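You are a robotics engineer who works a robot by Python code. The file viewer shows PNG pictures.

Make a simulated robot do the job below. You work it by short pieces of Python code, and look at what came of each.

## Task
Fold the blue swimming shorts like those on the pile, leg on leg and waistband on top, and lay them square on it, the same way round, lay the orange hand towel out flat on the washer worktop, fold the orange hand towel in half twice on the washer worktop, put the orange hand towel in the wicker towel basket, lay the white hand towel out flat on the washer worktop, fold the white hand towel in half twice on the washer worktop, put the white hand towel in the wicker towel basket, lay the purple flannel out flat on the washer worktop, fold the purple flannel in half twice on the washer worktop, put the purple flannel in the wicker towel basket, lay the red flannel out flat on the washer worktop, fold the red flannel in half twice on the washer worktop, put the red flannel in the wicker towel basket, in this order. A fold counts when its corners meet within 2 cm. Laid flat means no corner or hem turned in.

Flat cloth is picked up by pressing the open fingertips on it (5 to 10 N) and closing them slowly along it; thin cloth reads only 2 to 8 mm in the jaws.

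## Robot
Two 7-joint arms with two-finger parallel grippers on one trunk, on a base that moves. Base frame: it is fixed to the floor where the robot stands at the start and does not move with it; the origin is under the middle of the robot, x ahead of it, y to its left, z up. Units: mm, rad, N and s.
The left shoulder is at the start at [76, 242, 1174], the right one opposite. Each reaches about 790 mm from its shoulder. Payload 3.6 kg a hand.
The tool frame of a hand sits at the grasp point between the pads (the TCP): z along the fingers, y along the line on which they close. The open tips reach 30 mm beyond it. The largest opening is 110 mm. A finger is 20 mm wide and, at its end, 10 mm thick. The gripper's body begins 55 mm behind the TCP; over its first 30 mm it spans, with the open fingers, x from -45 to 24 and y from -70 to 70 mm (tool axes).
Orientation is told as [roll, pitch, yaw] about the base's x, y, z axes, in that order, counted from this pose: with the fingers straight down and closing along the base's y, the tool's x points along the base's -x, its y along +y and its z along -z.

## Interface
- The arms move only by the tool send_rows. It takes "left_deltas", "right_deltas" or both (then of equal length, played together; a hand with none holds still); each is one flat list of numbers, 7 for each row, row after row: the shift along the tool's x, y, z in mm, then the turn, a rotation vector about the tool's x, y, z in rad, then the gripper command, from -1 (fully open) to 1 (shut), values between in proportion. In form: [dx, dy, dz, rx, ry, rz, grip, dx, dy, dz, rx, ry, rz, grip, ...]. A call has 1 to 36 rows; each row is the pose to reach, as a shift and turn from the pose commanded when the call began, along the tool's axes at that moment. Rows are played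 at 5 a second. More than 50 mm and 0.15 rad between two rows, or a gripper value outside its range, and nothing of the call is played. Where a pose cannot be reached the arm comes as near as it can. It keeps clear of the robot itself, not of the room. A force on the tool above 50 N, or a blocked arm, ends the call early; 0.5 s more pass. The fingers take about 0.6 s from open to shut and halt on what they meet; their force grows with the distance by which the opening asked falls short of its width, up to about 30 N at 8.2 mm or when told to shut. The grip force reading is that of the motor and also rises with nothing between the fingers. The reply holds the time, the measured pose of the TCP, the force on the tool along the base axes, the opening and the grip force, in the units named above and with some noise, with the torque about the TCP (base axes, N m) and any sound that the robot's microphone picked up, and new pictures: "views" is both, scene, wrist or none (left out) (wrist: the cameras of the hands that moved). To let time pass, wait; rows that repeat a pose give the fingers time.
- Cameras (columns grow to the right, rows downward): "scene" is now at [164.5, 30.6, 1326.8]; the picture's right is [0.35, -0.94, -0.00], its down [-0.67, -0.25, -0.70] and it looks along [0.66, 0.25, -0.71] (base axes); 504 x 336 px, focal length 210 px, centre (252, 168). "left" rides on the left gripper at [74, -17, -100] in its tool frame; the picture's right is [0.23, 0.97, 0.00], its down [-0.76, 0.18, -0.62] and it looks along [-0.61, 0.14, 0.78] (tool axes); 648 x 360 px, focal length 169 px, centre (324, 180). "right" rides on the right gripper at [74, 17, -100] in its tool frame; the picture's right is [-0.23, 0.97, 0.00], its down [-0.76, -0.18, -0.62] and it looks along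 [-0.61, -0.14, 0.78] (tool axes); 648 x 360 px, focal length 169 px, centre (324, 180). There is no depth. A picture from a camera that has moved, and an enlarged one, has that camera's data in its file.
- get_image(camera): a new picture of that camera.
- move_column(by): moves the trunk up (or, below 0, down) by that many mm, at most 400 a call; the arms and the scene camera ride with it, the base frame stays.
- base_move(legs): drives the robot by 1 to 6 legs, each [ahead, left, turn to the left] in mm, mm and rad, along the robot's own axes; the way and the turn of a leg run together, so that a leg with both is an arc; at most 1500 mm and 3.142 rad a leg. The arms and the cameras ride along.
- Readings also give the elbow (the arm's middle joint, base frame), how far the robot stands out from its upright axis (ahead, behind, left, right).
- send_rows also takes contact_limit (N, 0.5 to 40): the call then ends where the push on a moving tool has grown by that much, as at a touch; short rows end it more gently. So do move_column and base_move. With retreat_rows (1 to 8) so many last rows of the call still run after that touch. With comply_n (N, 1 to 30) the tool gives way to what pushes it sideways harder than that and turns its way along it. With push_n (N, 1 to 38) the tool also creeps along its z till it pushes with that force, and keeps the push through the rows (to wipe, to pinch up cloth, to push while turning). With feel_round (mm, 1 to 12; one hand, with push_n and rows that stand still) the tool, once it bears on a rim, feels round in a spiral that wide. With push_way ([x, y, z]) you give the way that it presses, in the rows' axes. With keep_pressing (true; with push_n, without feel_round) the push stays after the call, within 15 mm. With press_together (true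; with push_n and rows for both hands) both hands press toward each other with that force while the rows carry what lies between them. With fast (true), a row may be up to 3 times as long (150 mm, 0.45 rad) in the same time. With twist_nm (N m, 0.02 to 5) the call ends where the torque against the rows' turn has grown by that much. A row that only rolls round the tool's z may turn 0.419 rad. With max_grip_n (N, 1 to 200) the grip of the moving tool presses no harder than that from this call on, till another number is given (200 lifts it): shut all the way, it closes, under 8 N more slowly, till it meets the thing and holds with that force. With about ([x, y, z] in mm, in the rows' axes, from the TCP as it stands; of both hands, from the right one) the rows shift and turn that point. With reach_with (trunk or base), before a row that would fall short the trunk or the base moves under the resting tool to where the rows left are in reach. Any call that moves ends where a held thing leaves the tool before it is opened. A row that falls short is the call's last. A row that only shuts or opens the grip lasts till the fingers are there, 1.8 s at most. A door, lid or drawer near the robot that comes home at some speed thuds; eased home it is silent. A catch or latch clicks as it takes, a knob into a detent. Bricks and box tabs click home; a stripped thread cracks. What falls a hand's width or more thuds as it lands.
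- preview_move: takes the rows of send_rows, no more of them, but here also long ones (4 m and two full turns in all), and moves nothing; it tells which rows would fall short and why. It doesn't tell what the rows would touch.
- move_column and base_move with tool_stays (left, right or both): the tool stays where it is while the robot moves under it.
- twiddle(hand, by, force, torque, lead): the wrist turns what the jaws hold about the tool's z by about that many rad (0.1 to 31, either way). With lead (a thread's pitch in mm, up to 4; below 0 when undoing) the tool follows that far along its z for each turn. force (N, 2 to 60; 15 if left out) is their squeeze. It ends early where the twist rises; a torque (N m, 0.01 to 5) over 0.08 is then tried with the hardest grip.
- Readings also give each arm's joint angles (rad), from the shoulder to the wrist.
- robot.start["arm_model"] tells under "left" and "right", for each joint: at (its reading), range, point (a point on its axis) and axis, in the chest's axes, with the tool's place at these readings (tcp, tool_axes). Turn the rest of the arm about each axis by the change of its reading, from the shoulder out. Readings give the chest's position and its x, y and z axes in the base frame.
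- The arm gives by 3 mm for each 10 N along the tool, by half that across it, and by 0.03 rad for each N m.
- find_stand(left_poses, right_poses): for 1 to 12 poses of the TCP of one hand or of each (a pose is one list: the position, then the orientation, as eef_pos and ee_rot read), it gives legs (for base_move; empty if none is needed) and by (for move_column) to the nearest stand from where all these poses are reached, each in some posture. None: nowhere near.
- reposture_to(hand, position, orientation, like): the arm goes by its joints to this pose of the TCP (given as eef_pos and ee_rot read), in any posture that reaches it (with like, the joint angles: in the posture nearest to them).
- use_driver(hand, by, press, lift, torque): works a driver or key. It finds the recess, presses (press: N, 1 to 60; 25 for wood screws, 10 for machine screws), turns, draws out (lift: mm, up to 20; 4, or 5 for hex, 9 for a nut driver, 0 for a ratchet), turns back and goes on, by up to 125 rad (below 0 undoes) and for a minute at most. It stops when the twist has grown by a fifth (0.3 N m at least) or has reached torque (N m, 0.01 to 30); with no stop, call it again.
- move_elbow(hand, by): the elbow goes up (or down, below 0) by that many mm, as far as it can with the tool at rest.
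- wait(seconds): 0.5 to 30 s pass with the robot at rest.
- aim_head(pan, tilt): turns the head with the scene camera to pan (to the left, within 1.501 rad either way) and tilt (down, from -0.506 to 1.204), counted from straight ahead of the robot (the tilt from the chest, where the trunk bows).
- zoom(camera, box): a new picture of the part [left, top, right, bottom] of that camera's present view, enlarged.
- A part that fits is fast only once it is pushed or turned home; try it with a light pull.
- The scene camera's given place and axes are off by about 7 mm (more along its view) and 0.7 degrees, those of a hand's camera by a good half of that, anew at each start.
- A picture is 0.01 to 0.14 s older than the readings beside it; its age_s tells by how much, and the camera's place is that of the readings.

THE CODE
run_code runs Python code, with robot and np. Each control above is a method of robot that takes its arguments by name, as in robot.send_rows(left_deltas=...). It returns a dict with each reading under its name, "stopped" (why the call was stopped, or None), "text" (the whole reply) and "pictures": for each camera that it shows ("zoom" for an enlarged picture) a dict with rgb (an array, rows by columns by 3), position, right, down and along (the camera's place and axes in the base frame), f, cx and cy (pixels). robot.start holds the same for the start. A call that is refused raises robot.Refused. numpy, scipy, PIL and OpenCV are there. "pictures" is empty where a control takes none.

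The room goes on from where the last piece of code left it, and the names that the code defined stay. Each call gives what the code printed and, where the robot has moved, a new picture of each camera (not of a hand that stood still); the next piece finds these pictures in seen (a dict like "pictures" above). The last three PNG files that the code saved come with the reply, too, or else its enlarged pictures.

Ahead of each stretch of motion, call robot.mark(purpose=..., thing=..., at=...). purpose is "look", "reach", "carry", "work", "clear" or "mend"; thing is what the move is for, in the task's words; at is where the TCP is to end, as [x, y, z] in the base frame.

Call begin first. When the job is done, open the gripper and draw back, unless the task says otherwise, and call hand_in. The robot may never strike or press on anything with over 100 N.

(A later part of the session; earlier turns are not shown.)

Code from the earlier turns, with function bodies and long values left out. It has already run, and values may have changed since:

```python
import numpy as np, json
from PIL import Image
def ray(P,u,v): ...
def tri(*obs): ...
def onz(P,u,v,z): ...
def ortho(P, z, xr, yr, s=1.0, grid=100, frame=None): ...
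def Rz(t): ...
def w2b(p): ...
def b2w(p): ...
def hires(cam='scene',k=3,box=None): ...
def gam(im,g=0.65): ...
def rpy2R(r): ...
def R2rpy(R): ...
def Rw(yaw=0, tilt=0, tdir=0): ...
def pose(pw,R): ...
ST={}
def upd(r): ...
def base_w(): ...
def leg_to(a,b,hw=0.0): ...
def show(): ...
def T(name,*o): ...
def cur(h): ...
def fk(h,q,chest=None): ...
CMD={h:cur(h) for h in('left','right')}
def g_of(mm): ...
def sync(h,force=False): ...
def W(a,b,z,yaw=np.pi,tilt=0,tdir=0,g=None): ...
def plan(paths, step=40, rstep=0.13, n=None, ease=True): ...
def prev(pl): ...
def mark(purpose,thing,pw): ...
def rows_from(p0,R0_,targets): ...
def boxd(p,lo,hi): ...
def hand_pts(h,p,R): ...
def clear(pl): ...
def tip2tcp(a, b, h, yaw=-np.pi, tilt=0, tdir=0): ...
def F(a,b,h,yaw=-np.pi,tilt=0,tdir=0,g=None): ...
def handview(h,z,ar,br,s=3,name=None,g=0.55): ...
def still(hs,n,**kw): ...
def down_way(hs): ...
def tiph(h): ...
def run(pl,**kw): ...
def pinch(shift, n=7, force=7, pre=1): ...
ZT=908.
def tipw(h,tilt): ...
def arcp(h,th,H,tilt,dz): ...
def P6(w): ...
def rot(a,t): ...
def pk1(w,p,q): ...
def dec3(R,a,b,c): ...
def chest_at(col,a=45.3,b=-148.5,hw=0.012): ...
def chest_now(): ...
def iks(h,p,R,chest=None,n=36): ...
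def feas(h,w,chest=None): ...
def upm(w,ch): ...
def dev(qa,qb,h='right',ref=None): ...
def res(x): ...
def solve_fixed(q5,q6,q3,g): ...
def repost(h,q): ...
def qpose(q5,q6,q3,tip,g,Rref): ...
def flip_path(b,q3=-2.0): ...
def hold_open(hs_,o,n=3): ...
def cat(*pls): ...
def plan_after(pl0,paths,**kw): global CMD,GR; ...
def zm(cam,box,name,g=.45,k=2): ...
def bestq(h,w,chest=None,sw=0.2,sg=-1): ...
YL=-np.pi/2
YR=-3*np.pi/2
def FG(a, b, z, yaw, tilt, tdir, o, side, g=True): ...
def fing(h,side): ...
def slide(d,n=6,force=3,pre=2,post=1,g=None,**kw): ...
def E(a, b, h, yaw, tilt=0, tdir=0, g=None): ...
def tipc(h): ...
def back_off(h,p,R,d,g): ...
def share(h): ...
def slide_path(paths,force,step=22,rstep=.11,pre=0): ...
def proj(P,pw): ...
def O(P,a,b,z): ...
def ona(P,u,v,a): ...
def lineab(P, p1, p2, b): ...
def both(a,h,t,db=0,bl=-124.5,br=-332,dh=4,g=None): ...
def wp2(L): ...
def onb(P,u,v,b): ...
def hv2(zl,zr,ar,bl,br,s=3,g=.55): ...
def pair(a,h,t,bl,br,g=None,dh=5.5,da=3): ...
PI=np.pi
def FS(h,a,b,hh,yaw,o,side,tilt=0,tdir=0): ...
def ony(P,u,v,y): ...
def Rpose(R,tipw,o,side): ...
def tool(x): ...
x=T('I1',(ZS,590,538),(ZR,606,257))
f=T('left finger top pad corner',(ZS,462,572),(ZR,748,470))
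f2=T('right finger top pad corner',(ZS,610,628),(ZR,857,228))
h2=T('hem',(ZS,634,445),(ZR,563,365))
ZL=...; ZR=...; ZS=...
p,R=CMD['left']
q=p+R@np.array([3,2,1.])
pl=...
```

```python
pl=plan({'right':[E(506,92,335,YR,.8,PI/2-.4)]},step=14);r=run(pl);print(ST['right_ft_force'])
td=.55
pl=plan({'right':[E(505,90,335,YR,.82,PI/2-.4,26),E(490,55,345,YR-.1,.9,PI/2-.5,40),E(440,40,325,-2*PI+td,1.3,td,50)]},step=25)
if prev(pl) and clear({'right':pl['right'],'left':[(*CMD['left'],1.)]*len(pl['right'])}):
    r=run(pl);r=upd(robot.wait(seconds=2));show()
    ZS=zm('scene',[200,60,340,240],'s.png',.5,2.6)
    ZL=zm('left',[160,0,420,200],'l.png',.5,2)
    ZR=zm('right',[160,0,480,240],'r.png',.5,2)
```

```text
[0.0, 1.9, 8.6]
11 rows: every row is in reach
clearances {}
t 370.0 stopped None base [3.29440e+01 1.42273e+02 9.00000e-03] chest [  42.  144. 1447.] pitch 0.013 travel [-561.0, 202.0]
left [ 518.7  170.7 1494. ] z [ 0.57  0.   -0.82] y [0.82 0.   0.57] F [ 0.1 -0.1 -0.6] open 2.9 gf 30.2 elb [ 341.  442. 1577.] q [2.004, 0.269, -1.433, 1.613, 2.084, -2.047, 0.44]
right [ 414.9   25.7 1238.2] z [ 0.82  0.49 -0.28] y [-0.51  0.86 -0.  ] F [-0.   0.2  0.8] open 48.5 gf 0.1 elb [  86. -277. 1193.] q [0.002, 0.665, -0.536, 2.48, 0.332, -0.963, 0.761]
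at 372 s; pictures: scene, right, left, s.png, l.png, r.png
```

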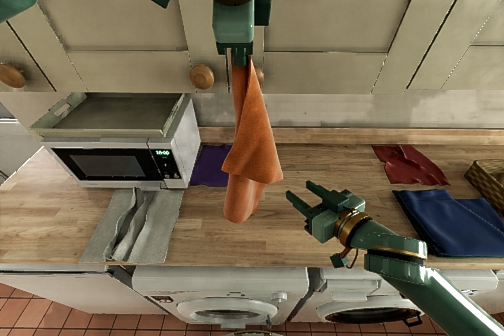

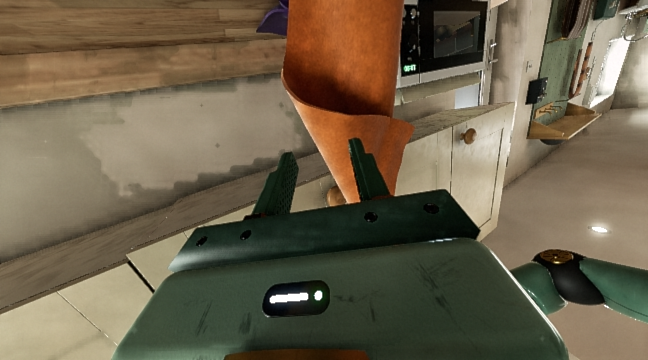

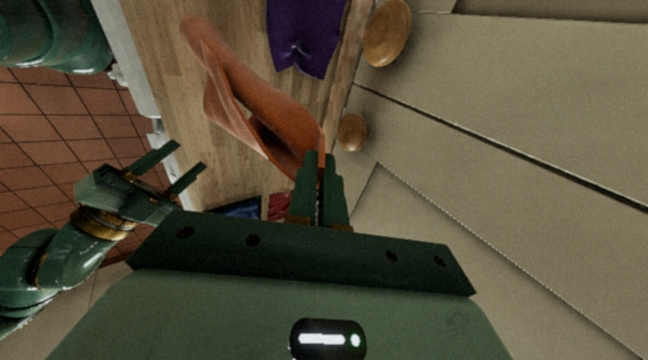

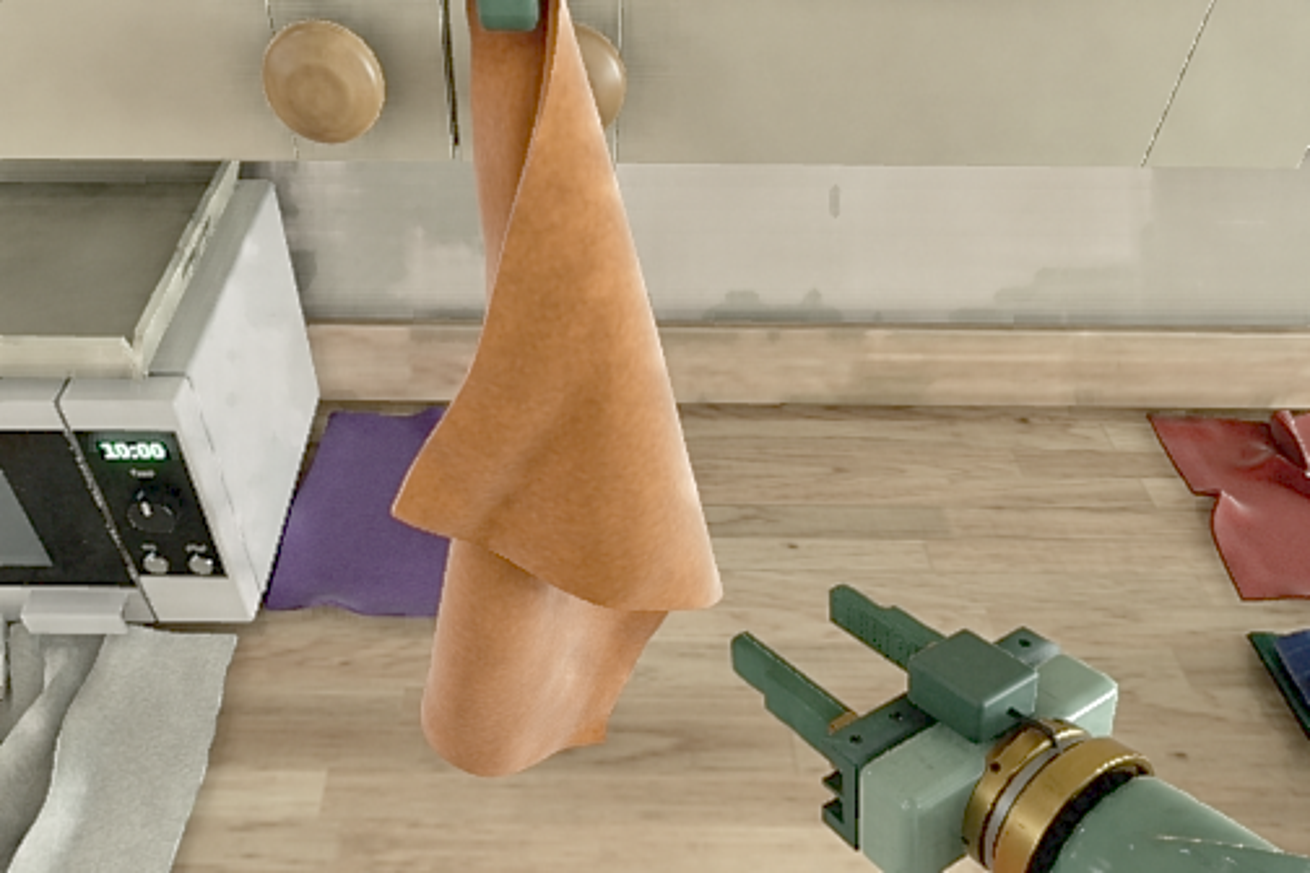

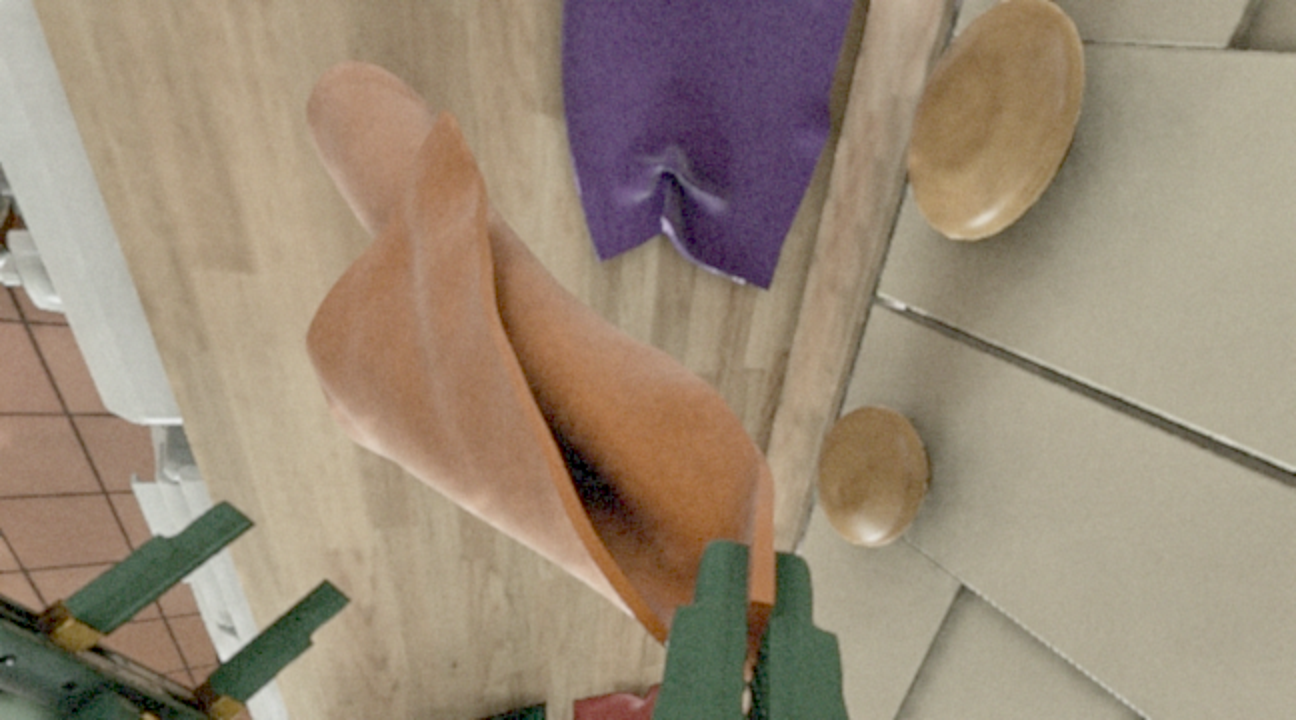

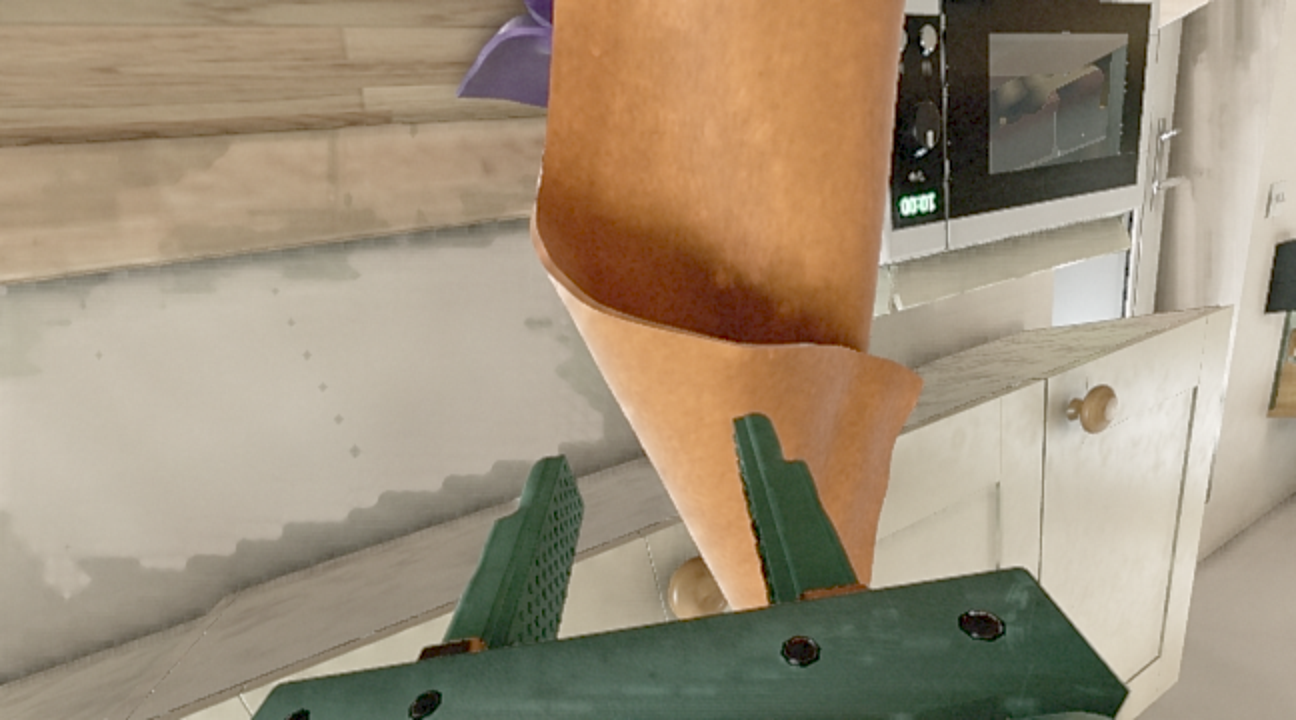

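```python
x=T('O1',(ZS,392,514),(ZR,922,378));print(x-(tipc('left')+[0,0,ZT]),proj(ZL,x))
pl=plan({'left':[E(535,185,545,YL+.9,.45,.9),E(530,200,530,YL+1.85,.3,1.85)]},step=30,rstep=.1)
if prev(pl) and clear({'left':pl['left'],'right':[(*CMD['right'],1.)]*len(pl['left'])}):
    r=run(pl);r=upd(robot.wait(seconds=3));show()
    ZS=zm('scene',[180,60,340,240],'s.png',.5,2.6)
    ZL=zm('left',[160,0,480,200],'l.png',.5,2)
    ZR=zm('right',[200,0,520,240],'r.png',.5,2)
```

```text
O1 [ 498.  231. 1243.] [4.3 4.3]
[ -37.55046114   60.16901725 -226.1       ] (np.float64(377.3726215301107), np.float64(90.29070184988916))
21 rows: left hand would fall short: row 17, 18, 19, 20, 21 (row 17: joint 5 at its end (1 is at the shoulder); short by 3.0 mm and 0.122 rad; another posture of the arm reaches the last pose; with reach_with the robot looks for a place from which the rows are in reach)
at 375 s; pictures: scene
```

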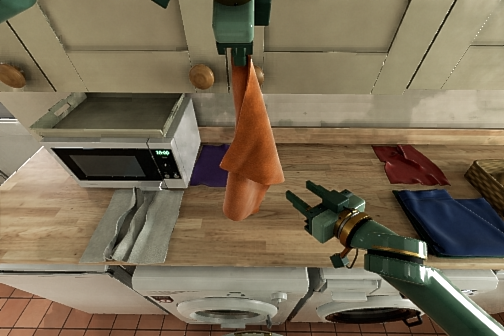

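```python
for hh,t,tdd in((520,.3,1.0),(500,.3,.6),(480,.25,.3)):
    pl=plan({'left':[E(540,185,(hh+560)/2,YL+.9,.45,tdd/2),E(545,200,hh,YL+1.85,t,tdd)]},step=30,rstep=.1)
    if prev(pl) and clear({'left':pl['left'],'right':[(*CMD['right'],1.)]*len(pl['left'])}):
        r=run(pl);r=upd(robot.wait(seconds=3));show()
        ZS=zm('scene',[180,60,340,240],'s.png',.5,2.6)
        ZL=zm('left',[160,0,480,200],'l.png',.5,2)
        ZR=zm('right',[200,0,520,240],'r.png',.5,2);break
```

```text
20 rows: every row is in reach
clearances {}
t 383.1 stopped None base [3.29440e+01 1.42273e+02 9.00000e-03] chest [  43.  144. 1447.] pitch 0.013 travel [-561.0, 202.0]
left [ 541.6  194.  1463.6] z [ 0.17  0.24 -0.96] y [-0.3   0.94  0.18] F [-0.3 -0.1 -0.1] open 2.8 gf 30.2 elb [ 316.  364. 1629.] q [2.244, 0.01, -2.023, 1.086, 2.733, -2.014, 1.862]
right [ 414.9   25.6 1238.2] z [ 0.82  0.49 -0.29] y [-0.51  0.86 -0.  ] F [0.3 0.2 0.6] open 48.5 gf 0.1 elb [  86. -277. 1193.] q [0.002, 0.665, -0.536, 2.48, 0.332, -0.963, 0.761]
at 384 s; pictures: scene, left, s.png, l.png, r.png
```

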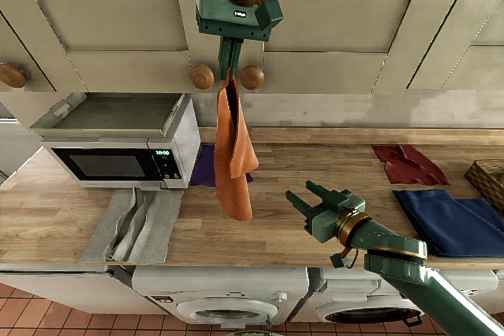

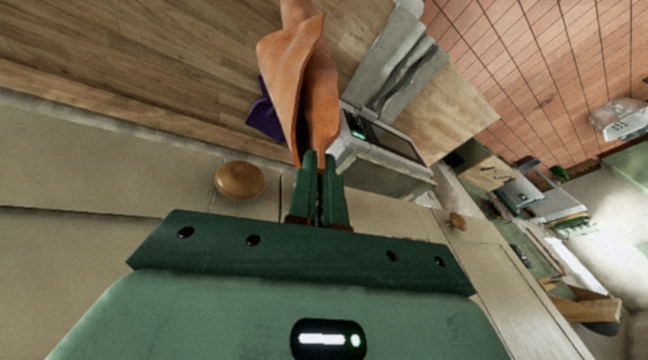

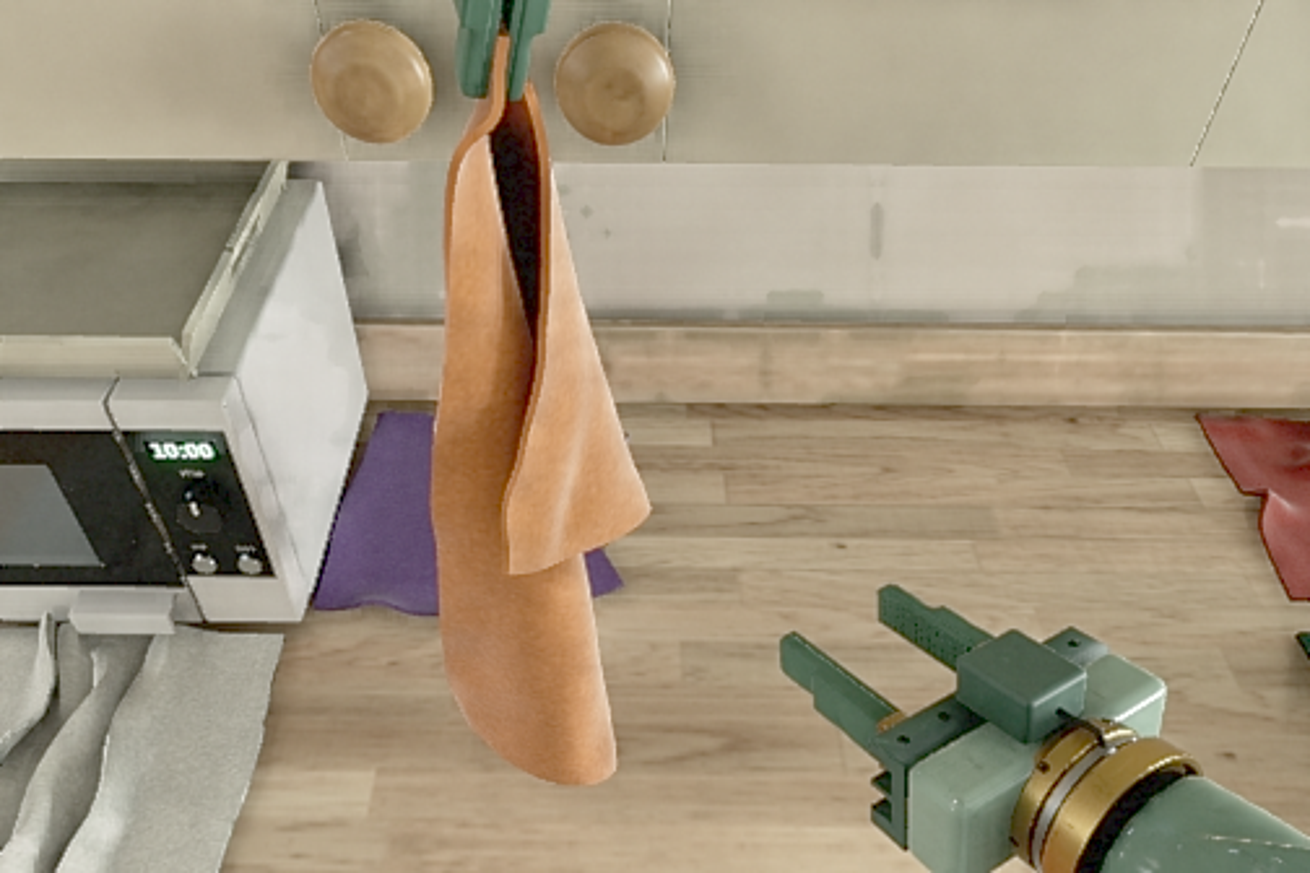

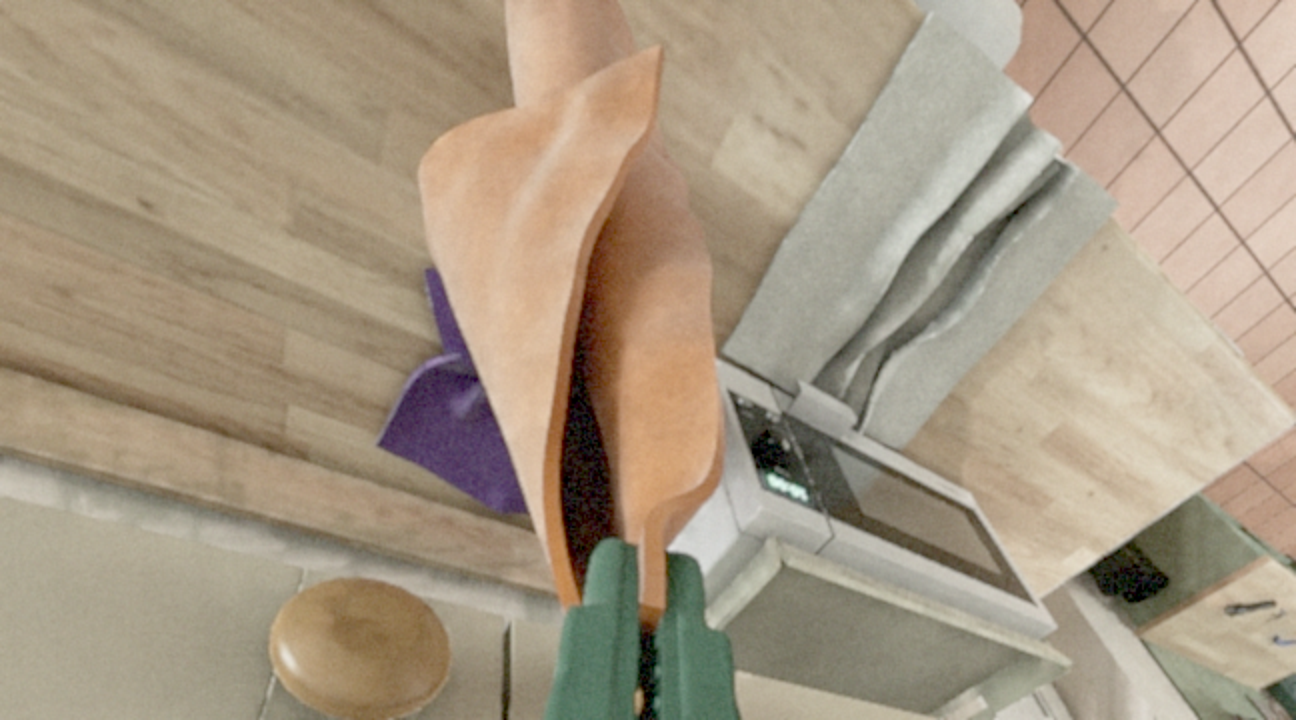

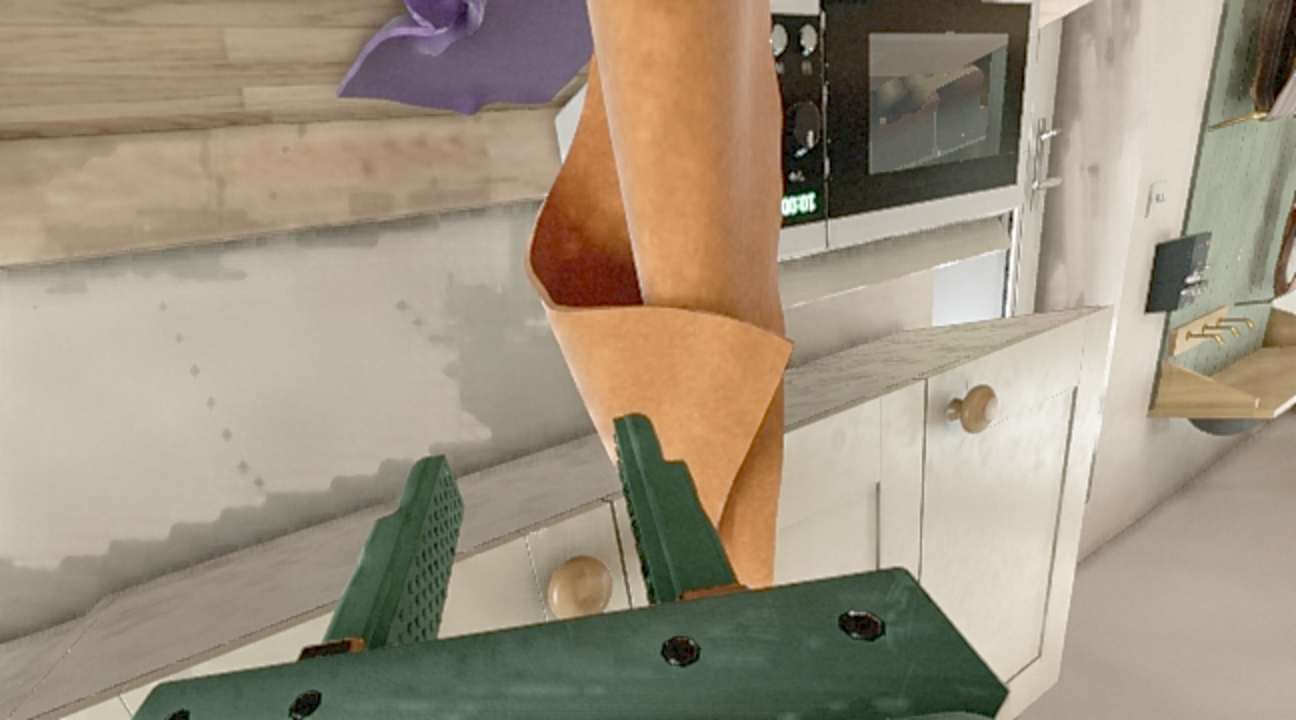

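```python
x=T('O1',(ZS,513,573),(ZR,793,343),(ZL,660,47));x2=T('edge',(ZS,580,553),(ZR,720,314));print(np.arctan2(*(x2-x)[[1,0]]))
p,R=CMD['left'];tl=tipc('left')
v=Rz(.75)@(x-[tl[0],tl[1],0]);xe=v+[tl[0],tl[1],0];print('expected',xe)
td=.3
pl=plan({'left':[dict(p=b2w(p),R=R@rot([0,0,1],-.75),g=None)],'right':[E(xe[0]-52*np.cos(td),xe[1]-52*np.sin(td),xe[2]-ZT+28,-2*PI+td,1.3,td,56)]},step=20,rstep=.08)
if prev(pl) and clear(pl):
    r=run(pl);r=upd(robot.wait(seconds=2));show()
    ZS=zm('scene',[190,100,330,240],'s.png',.5,2.6)
    ZL=zm('left',[200,0,480,160],'l.png',.5,2)
    ZR=zm('right',[200,40,460,240],'r.png',.5,2)
```

```text
O1 [ 482.  197. 1220.] [5.2 3.4 5.2]
edge [ 499.  168. 1205.] [3.5 3.5]
-1.0526010469028821
expected [ 502.26317015  153.95992645 1219.9       ]
11 rows: every row is in reach
clearances {}
t 388.4 stopped None base [3.29440e+01 1.42273e+02 9.00000e-03] chest [  43.  144. 1447.] pitch 0.013 travel [-561.0, 202.0]
left [ 540.9  194.  1463.4] z [ 0.17  0.24 -0.95] y [-0.86  0.51 -0.03] F [ 0.  -0.2 -0.4] open 2.8 gf 30.0 elb [ 309.  360. 1636.] q [2.281, -0.007, -2.086, 1.093, 2.763, -1.962, 2.567]
right [ 425.1  130.8 1251.6] z [ 0.92  0.28 -0.28] y [-0.29  0.96 -0.01] F [0.3 0.  0.7] open 54.5 gf 0.0 elb [  94.  -96. 1135.] q [0.044, 0.061, -0.784, 2.325, -0.119, -1.342, 0.815]
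at 390 s; pictures: scene, right, left, s.png, l.png, r.png
```

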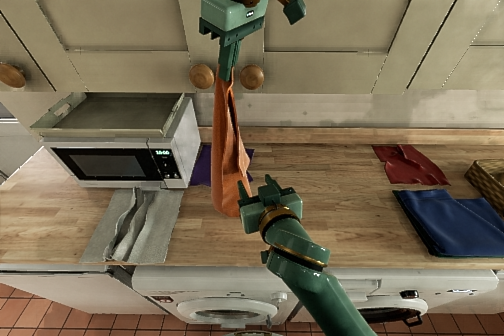

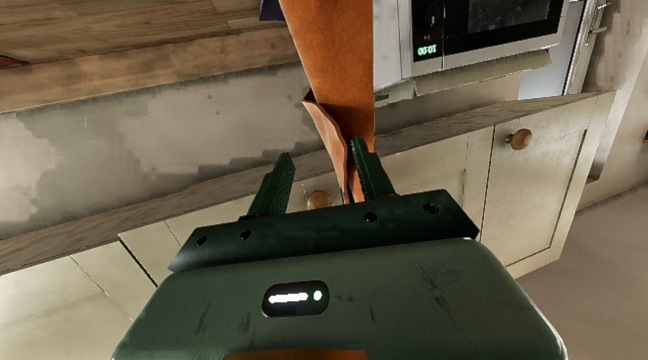

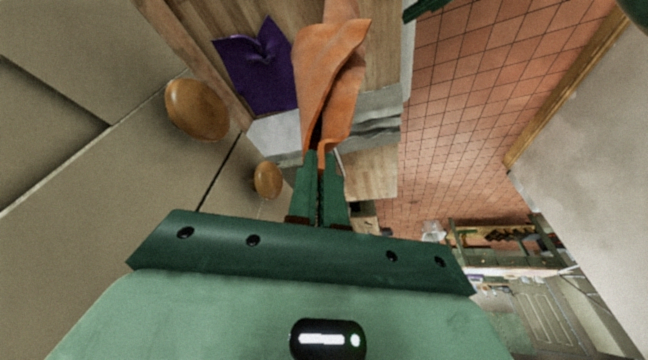

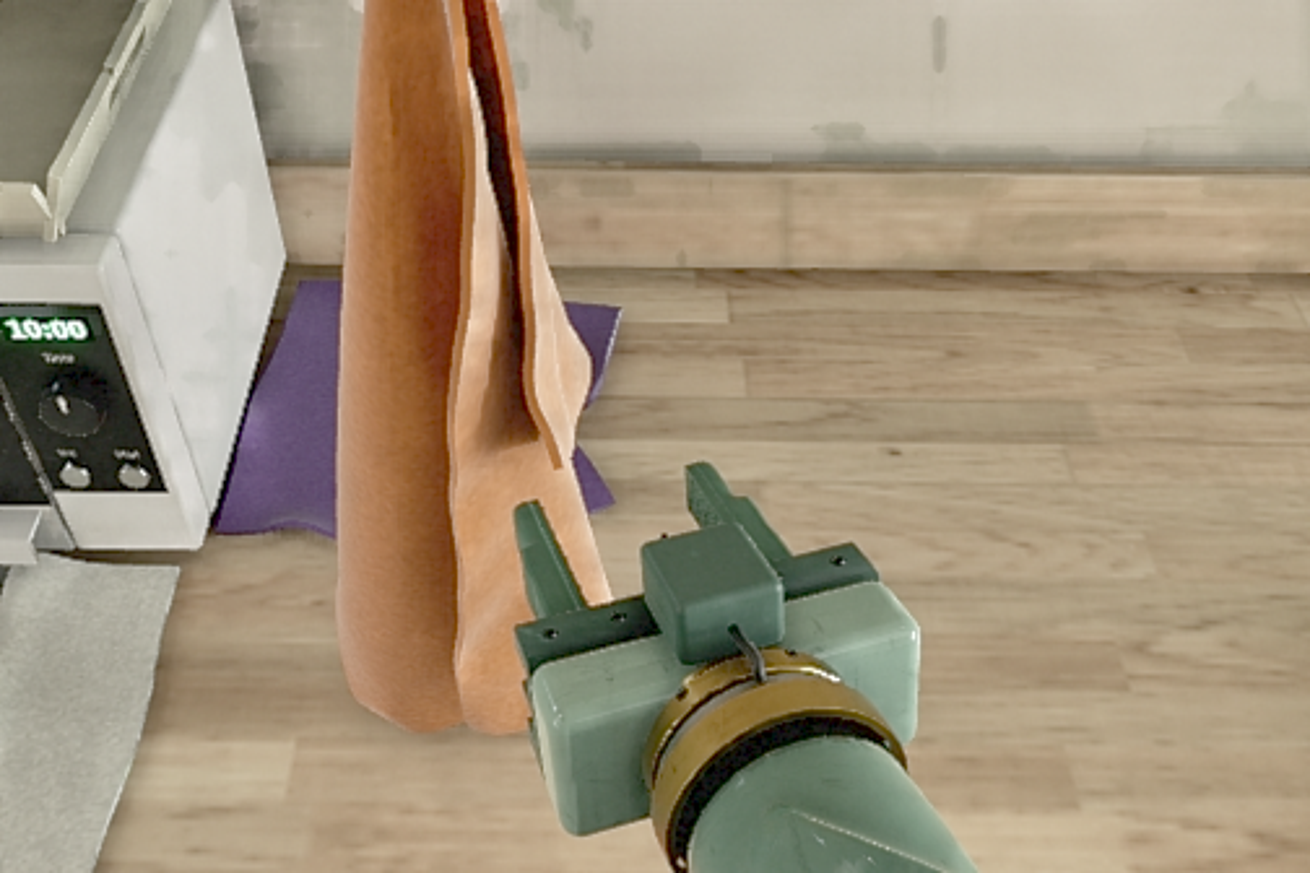

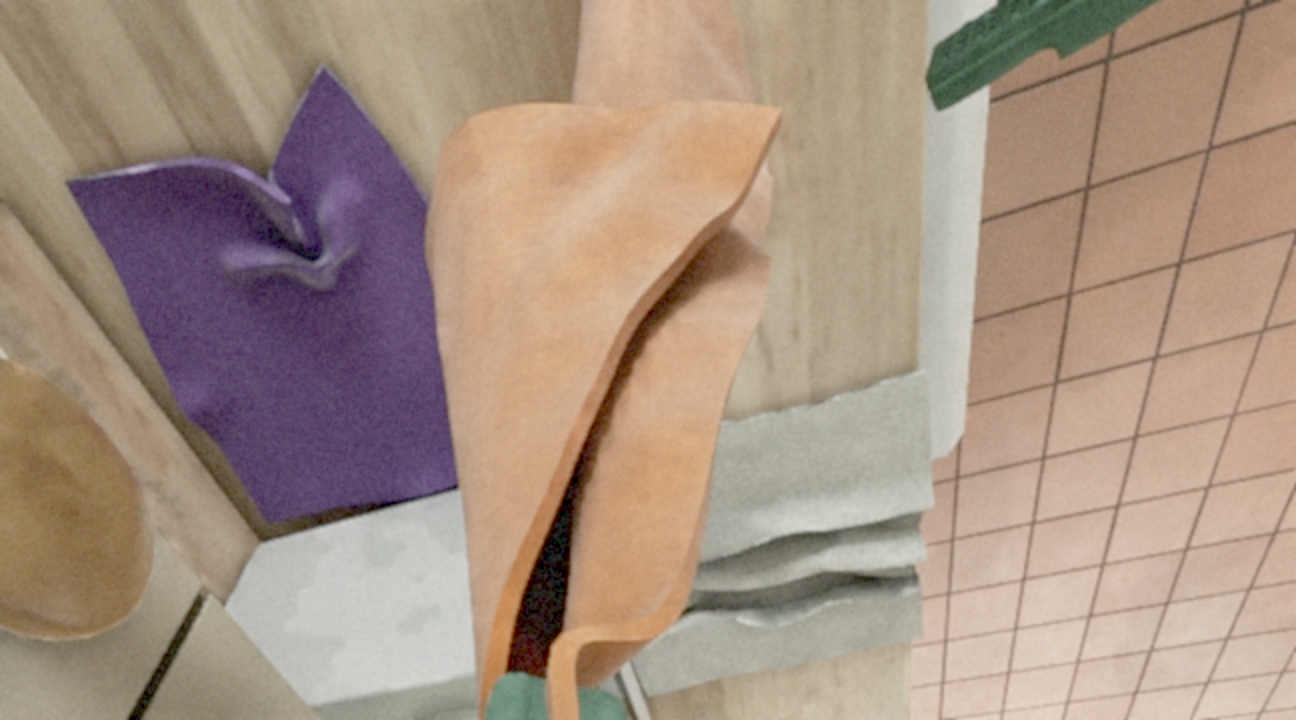

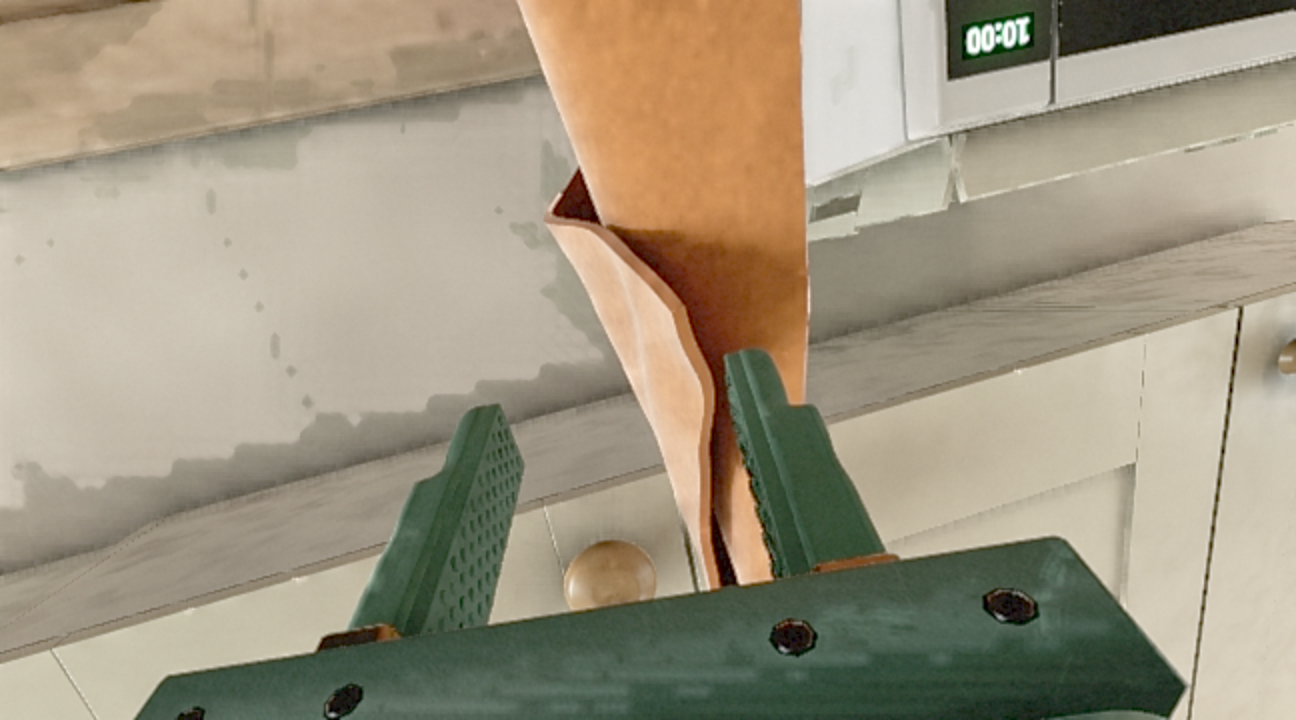

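```python
p,R=cur('right')
x=T('O1',(ZS,558,467),(ZL,780,108));print(tool(x),proj(ZR,x))
f=T('left finger',(ZS,539,503),(ZL,929,72));print(tool(f),proj(ZR,f))
x=T('O1 SR',(ZS,558,467),(ZR,682,305));print(tool(x))
x=T('hem',(ZS,529,392),(ZR,712,392));print(tool(x),proj(ZL,x))
x=T('edge',(ZS,575,430),(ZR,606,228));print(tool(x),proj(ZL,x))
f=T('left finger SR',(ZS,533,535),(ZR,726,356));print(tool(f))
```

```text
O1 [ 491.  171. 1216.] [5.7 5.7]
[13.  18.8 81.7] (np.float64(682.4433219914243), np.float64(273.9645337152926))
left finger [ 452.  173. 1238.] [2.6 2.6]
[ 2.4 32.3 40.8] (np.float64(755.442146741402), np.float64(358.04499537562754))
O1 SR [ 482.  165. 1224.] [0.6 0.6]
[ 8.6 16.5 69.3]
hem [ 494.  175. 1253.] [0.4 0.4]
[-23.4  21.9  75.3] (np.float64(780.5468133719367), np.float64(141.22719723407522))
edge [ 527.  159. 1198.] [0.3 0.3]
[ 22.   -2.6 116.7] (np.float64(659.818199130324), np.float64(66.09685680062069))
left finger SR [ 443.  167. 1233.] [5.2 5.2]
[10.  29.9 31.8]
at 390 s; pictures: none, as the robot has not moved
```

```python
p,R=CMD['right'];q=p+R@np.array([-7,9,69.])
pl=plan({'right':[dict(p=b2w(p+R@np.array([-6,9,32.])),R=R,g=g_of(39)),dict(p=b2w(q),R=R,g=g_of(38))]},step=18)
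if prev(pl):
    r=run(pl)
    ZS=zm('scene',[200,130,300,220],'s.png',.5,2.2)
    ZL=zm('left',[300,0,440,80],'l.png',.5,2)
    ZR=zm('right',[240,70,420,220],'r.png',.5,2)
```

```text
6 rows: every row is in reach
at 395 s; pictures: scene, right, s.png, l.png, r.png
```

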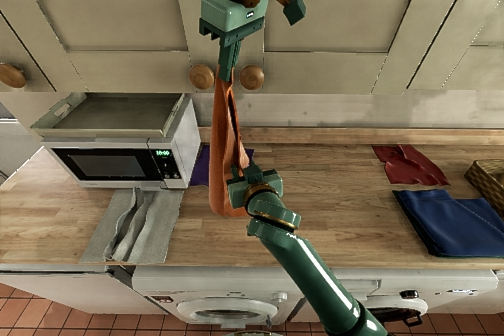

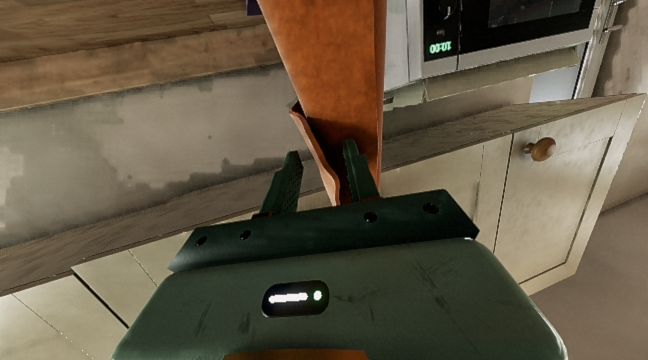

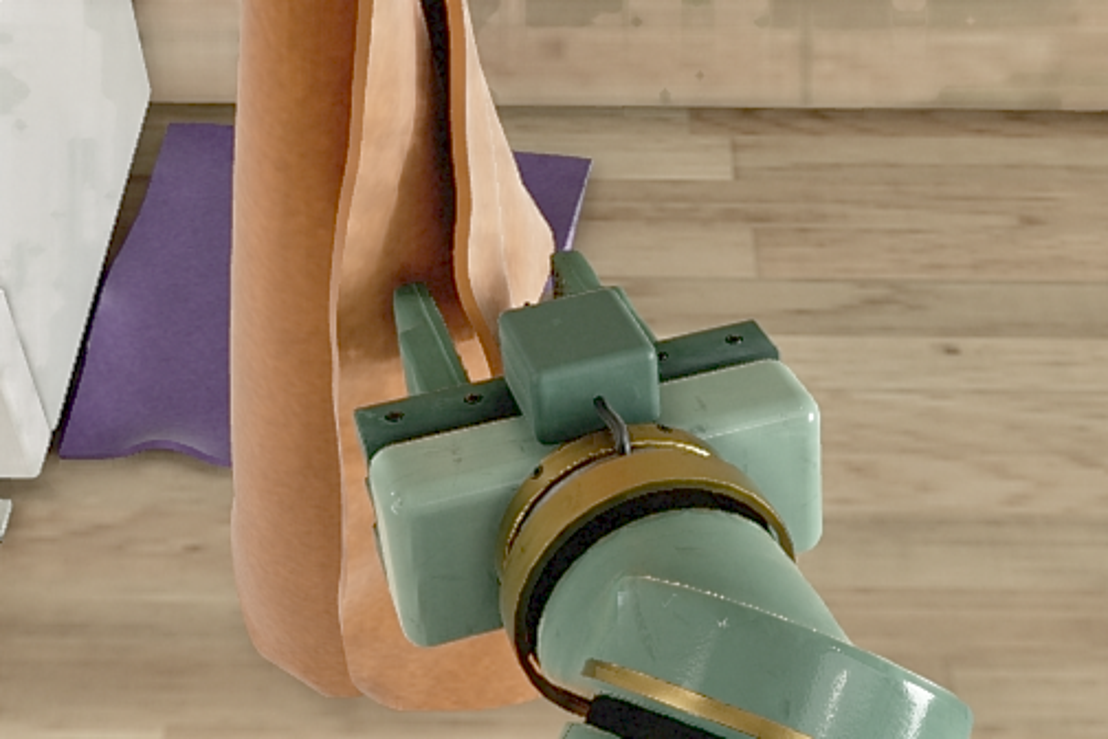

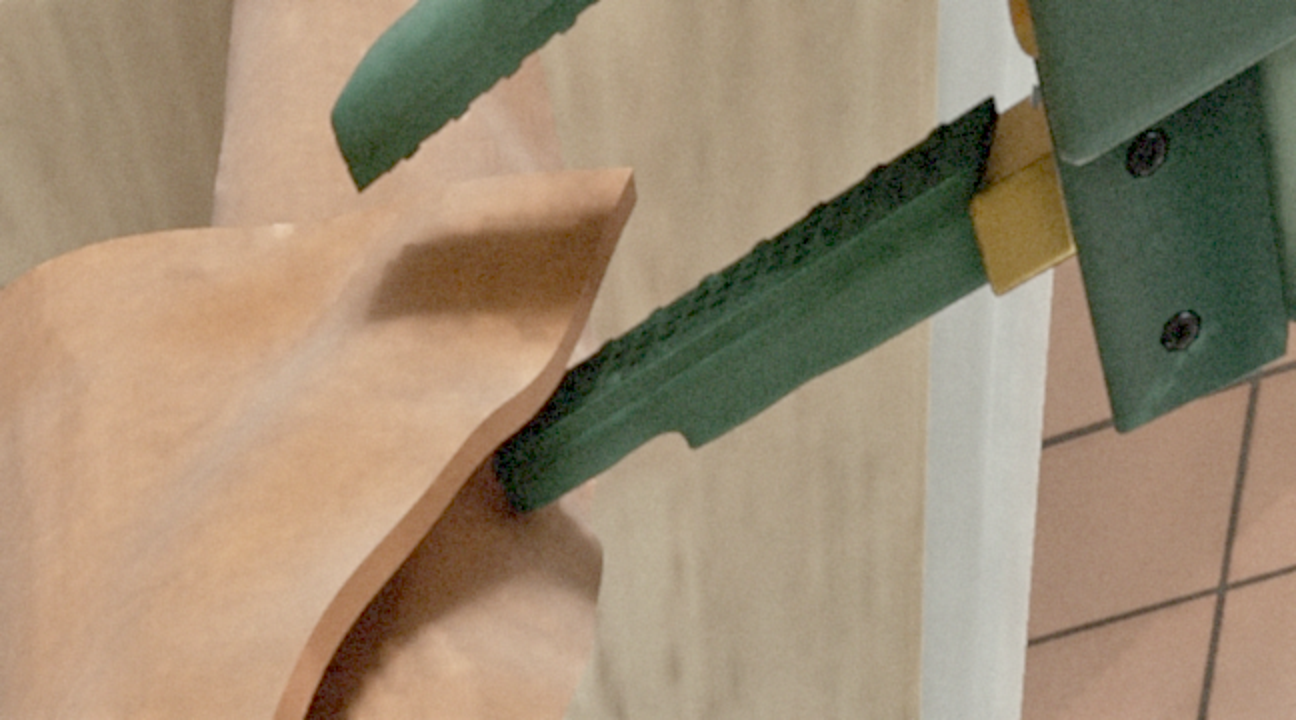

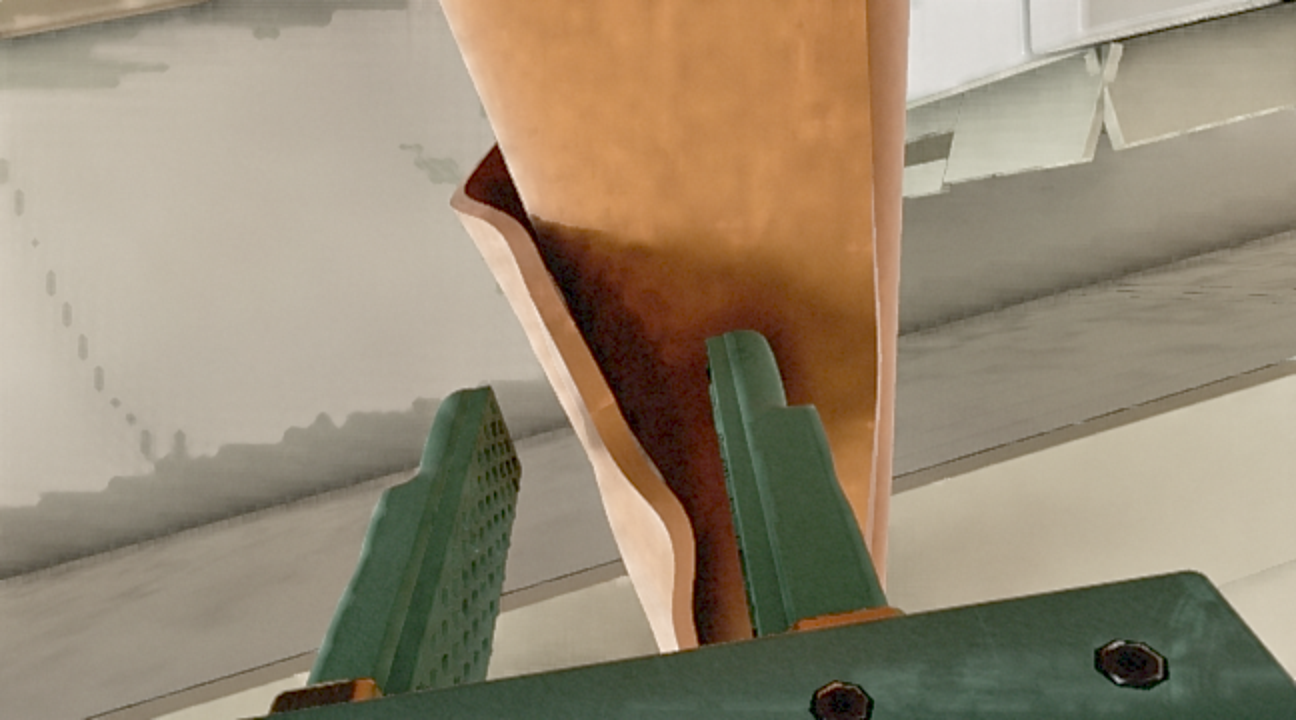

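```python
show(ST) if False else None
for c in ['scene','left','right']:
    P=robot.get_image(camera=c)['pictures'][c];gam(P['rgb'],.7).resize((P['rgb'].shape[1]*2,P['rgb'].shape[0]*2),Image.BICUBIC).save(c+'0.png')
```

```text
at 395 s; pictures: scene0.png, left0.png, right0.png
```

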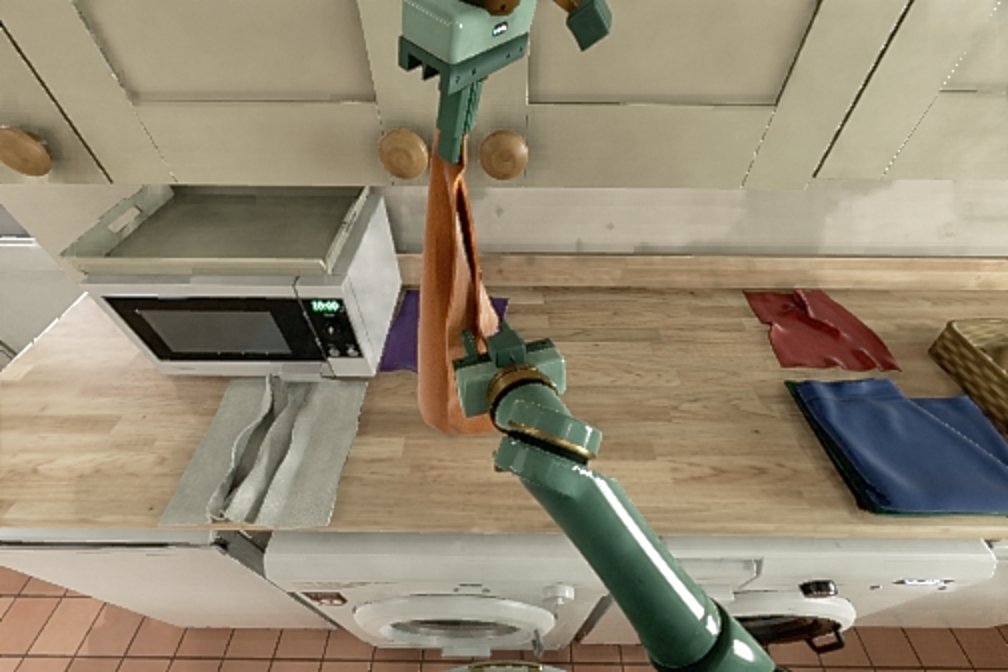

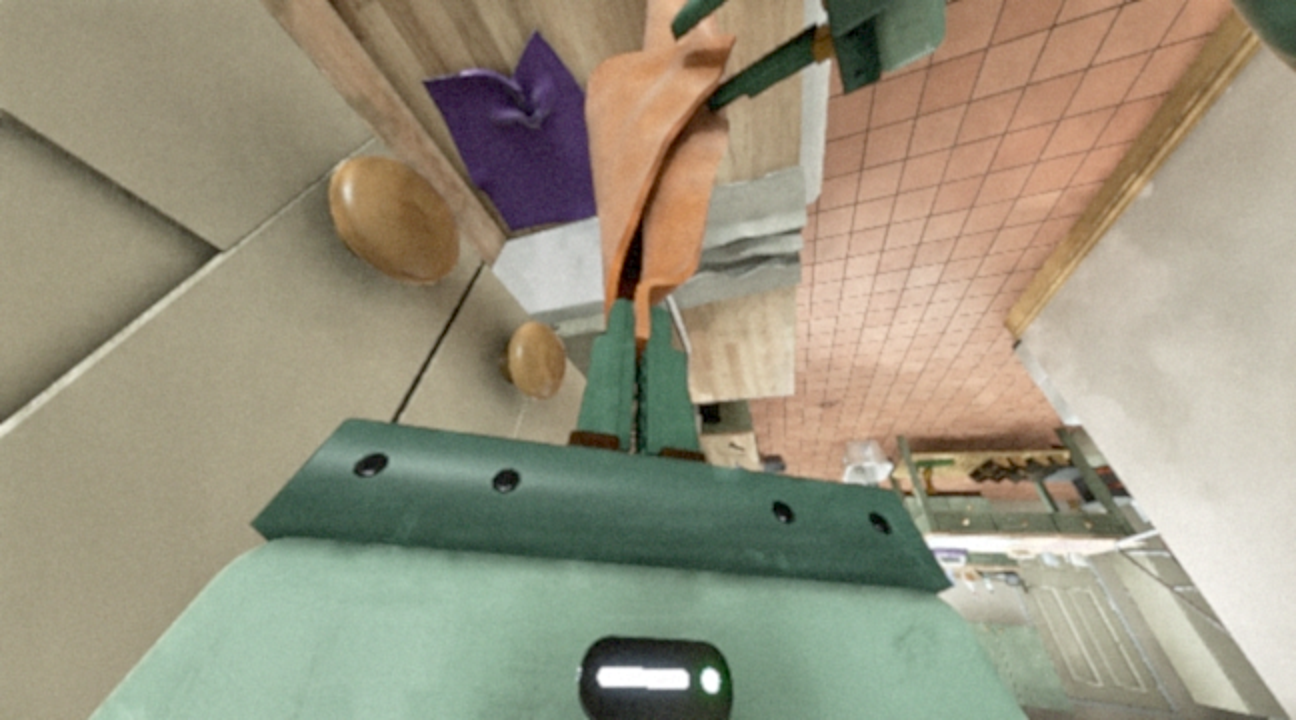

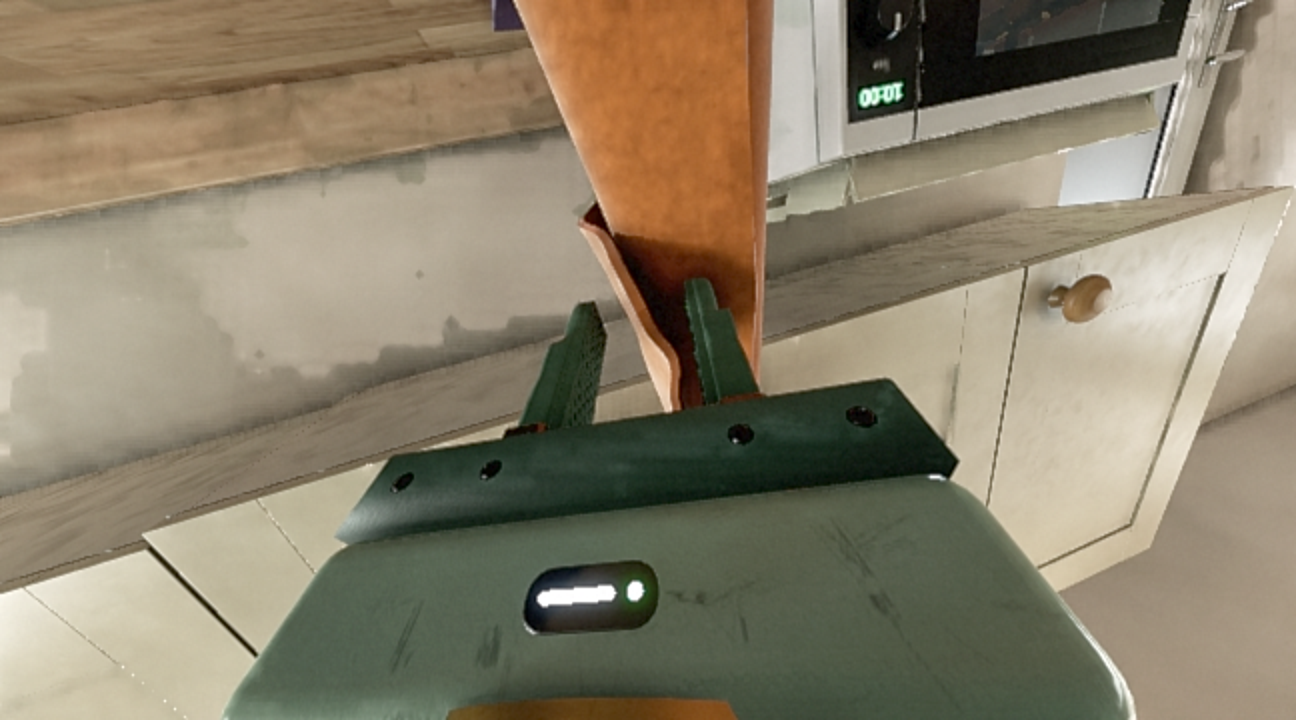

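```python
show()
Zr=zm('right',[230,70,430,230],'zr.png',.6,1.6)
Zl=zm('left',[280,0,440,110],'zl.png',.7,1.6)
Zs=zm('scene',[195,120,315,220],'zs.png',.7,1.8)
print(tipc('left'),tipc('right'))
```

```text
t 393.9 stopped None base [3.29440e+01 1.42273e+02 9.00000e-03] chest [  43.  144. 1448.] pitch 0.013 travel [-561.0, 202.0]
left [ 541.1  194.1 1463.4] z [ 0.17  0.24 -0.95] y [-0.86  0.51 -0.03] F [-0.2 -0.3 -0.5] open 2.8 gf 29.9 elb [ 310.  359. 1637.] q [2.279, -0.005, -2.086, 1.094, 2.761, -1.958, 2.567]
right [ 487.7  159.  1238.9] z [ 0.92  0.28 -0.28] y [-0.29  0.96 -0.01] F [0.2 0.2 0.5] open 38.5 gf 0.0 elb [ 142.  -75. 1146.] q [0.201, -0.007, -0.747, 2.068, -0.108, -1.239, 0.833]
[546.2 201.3 526.8] [515.3 167.3 322.4]
at 395 s; pictures: zr.png, zl.png, zs.png
```

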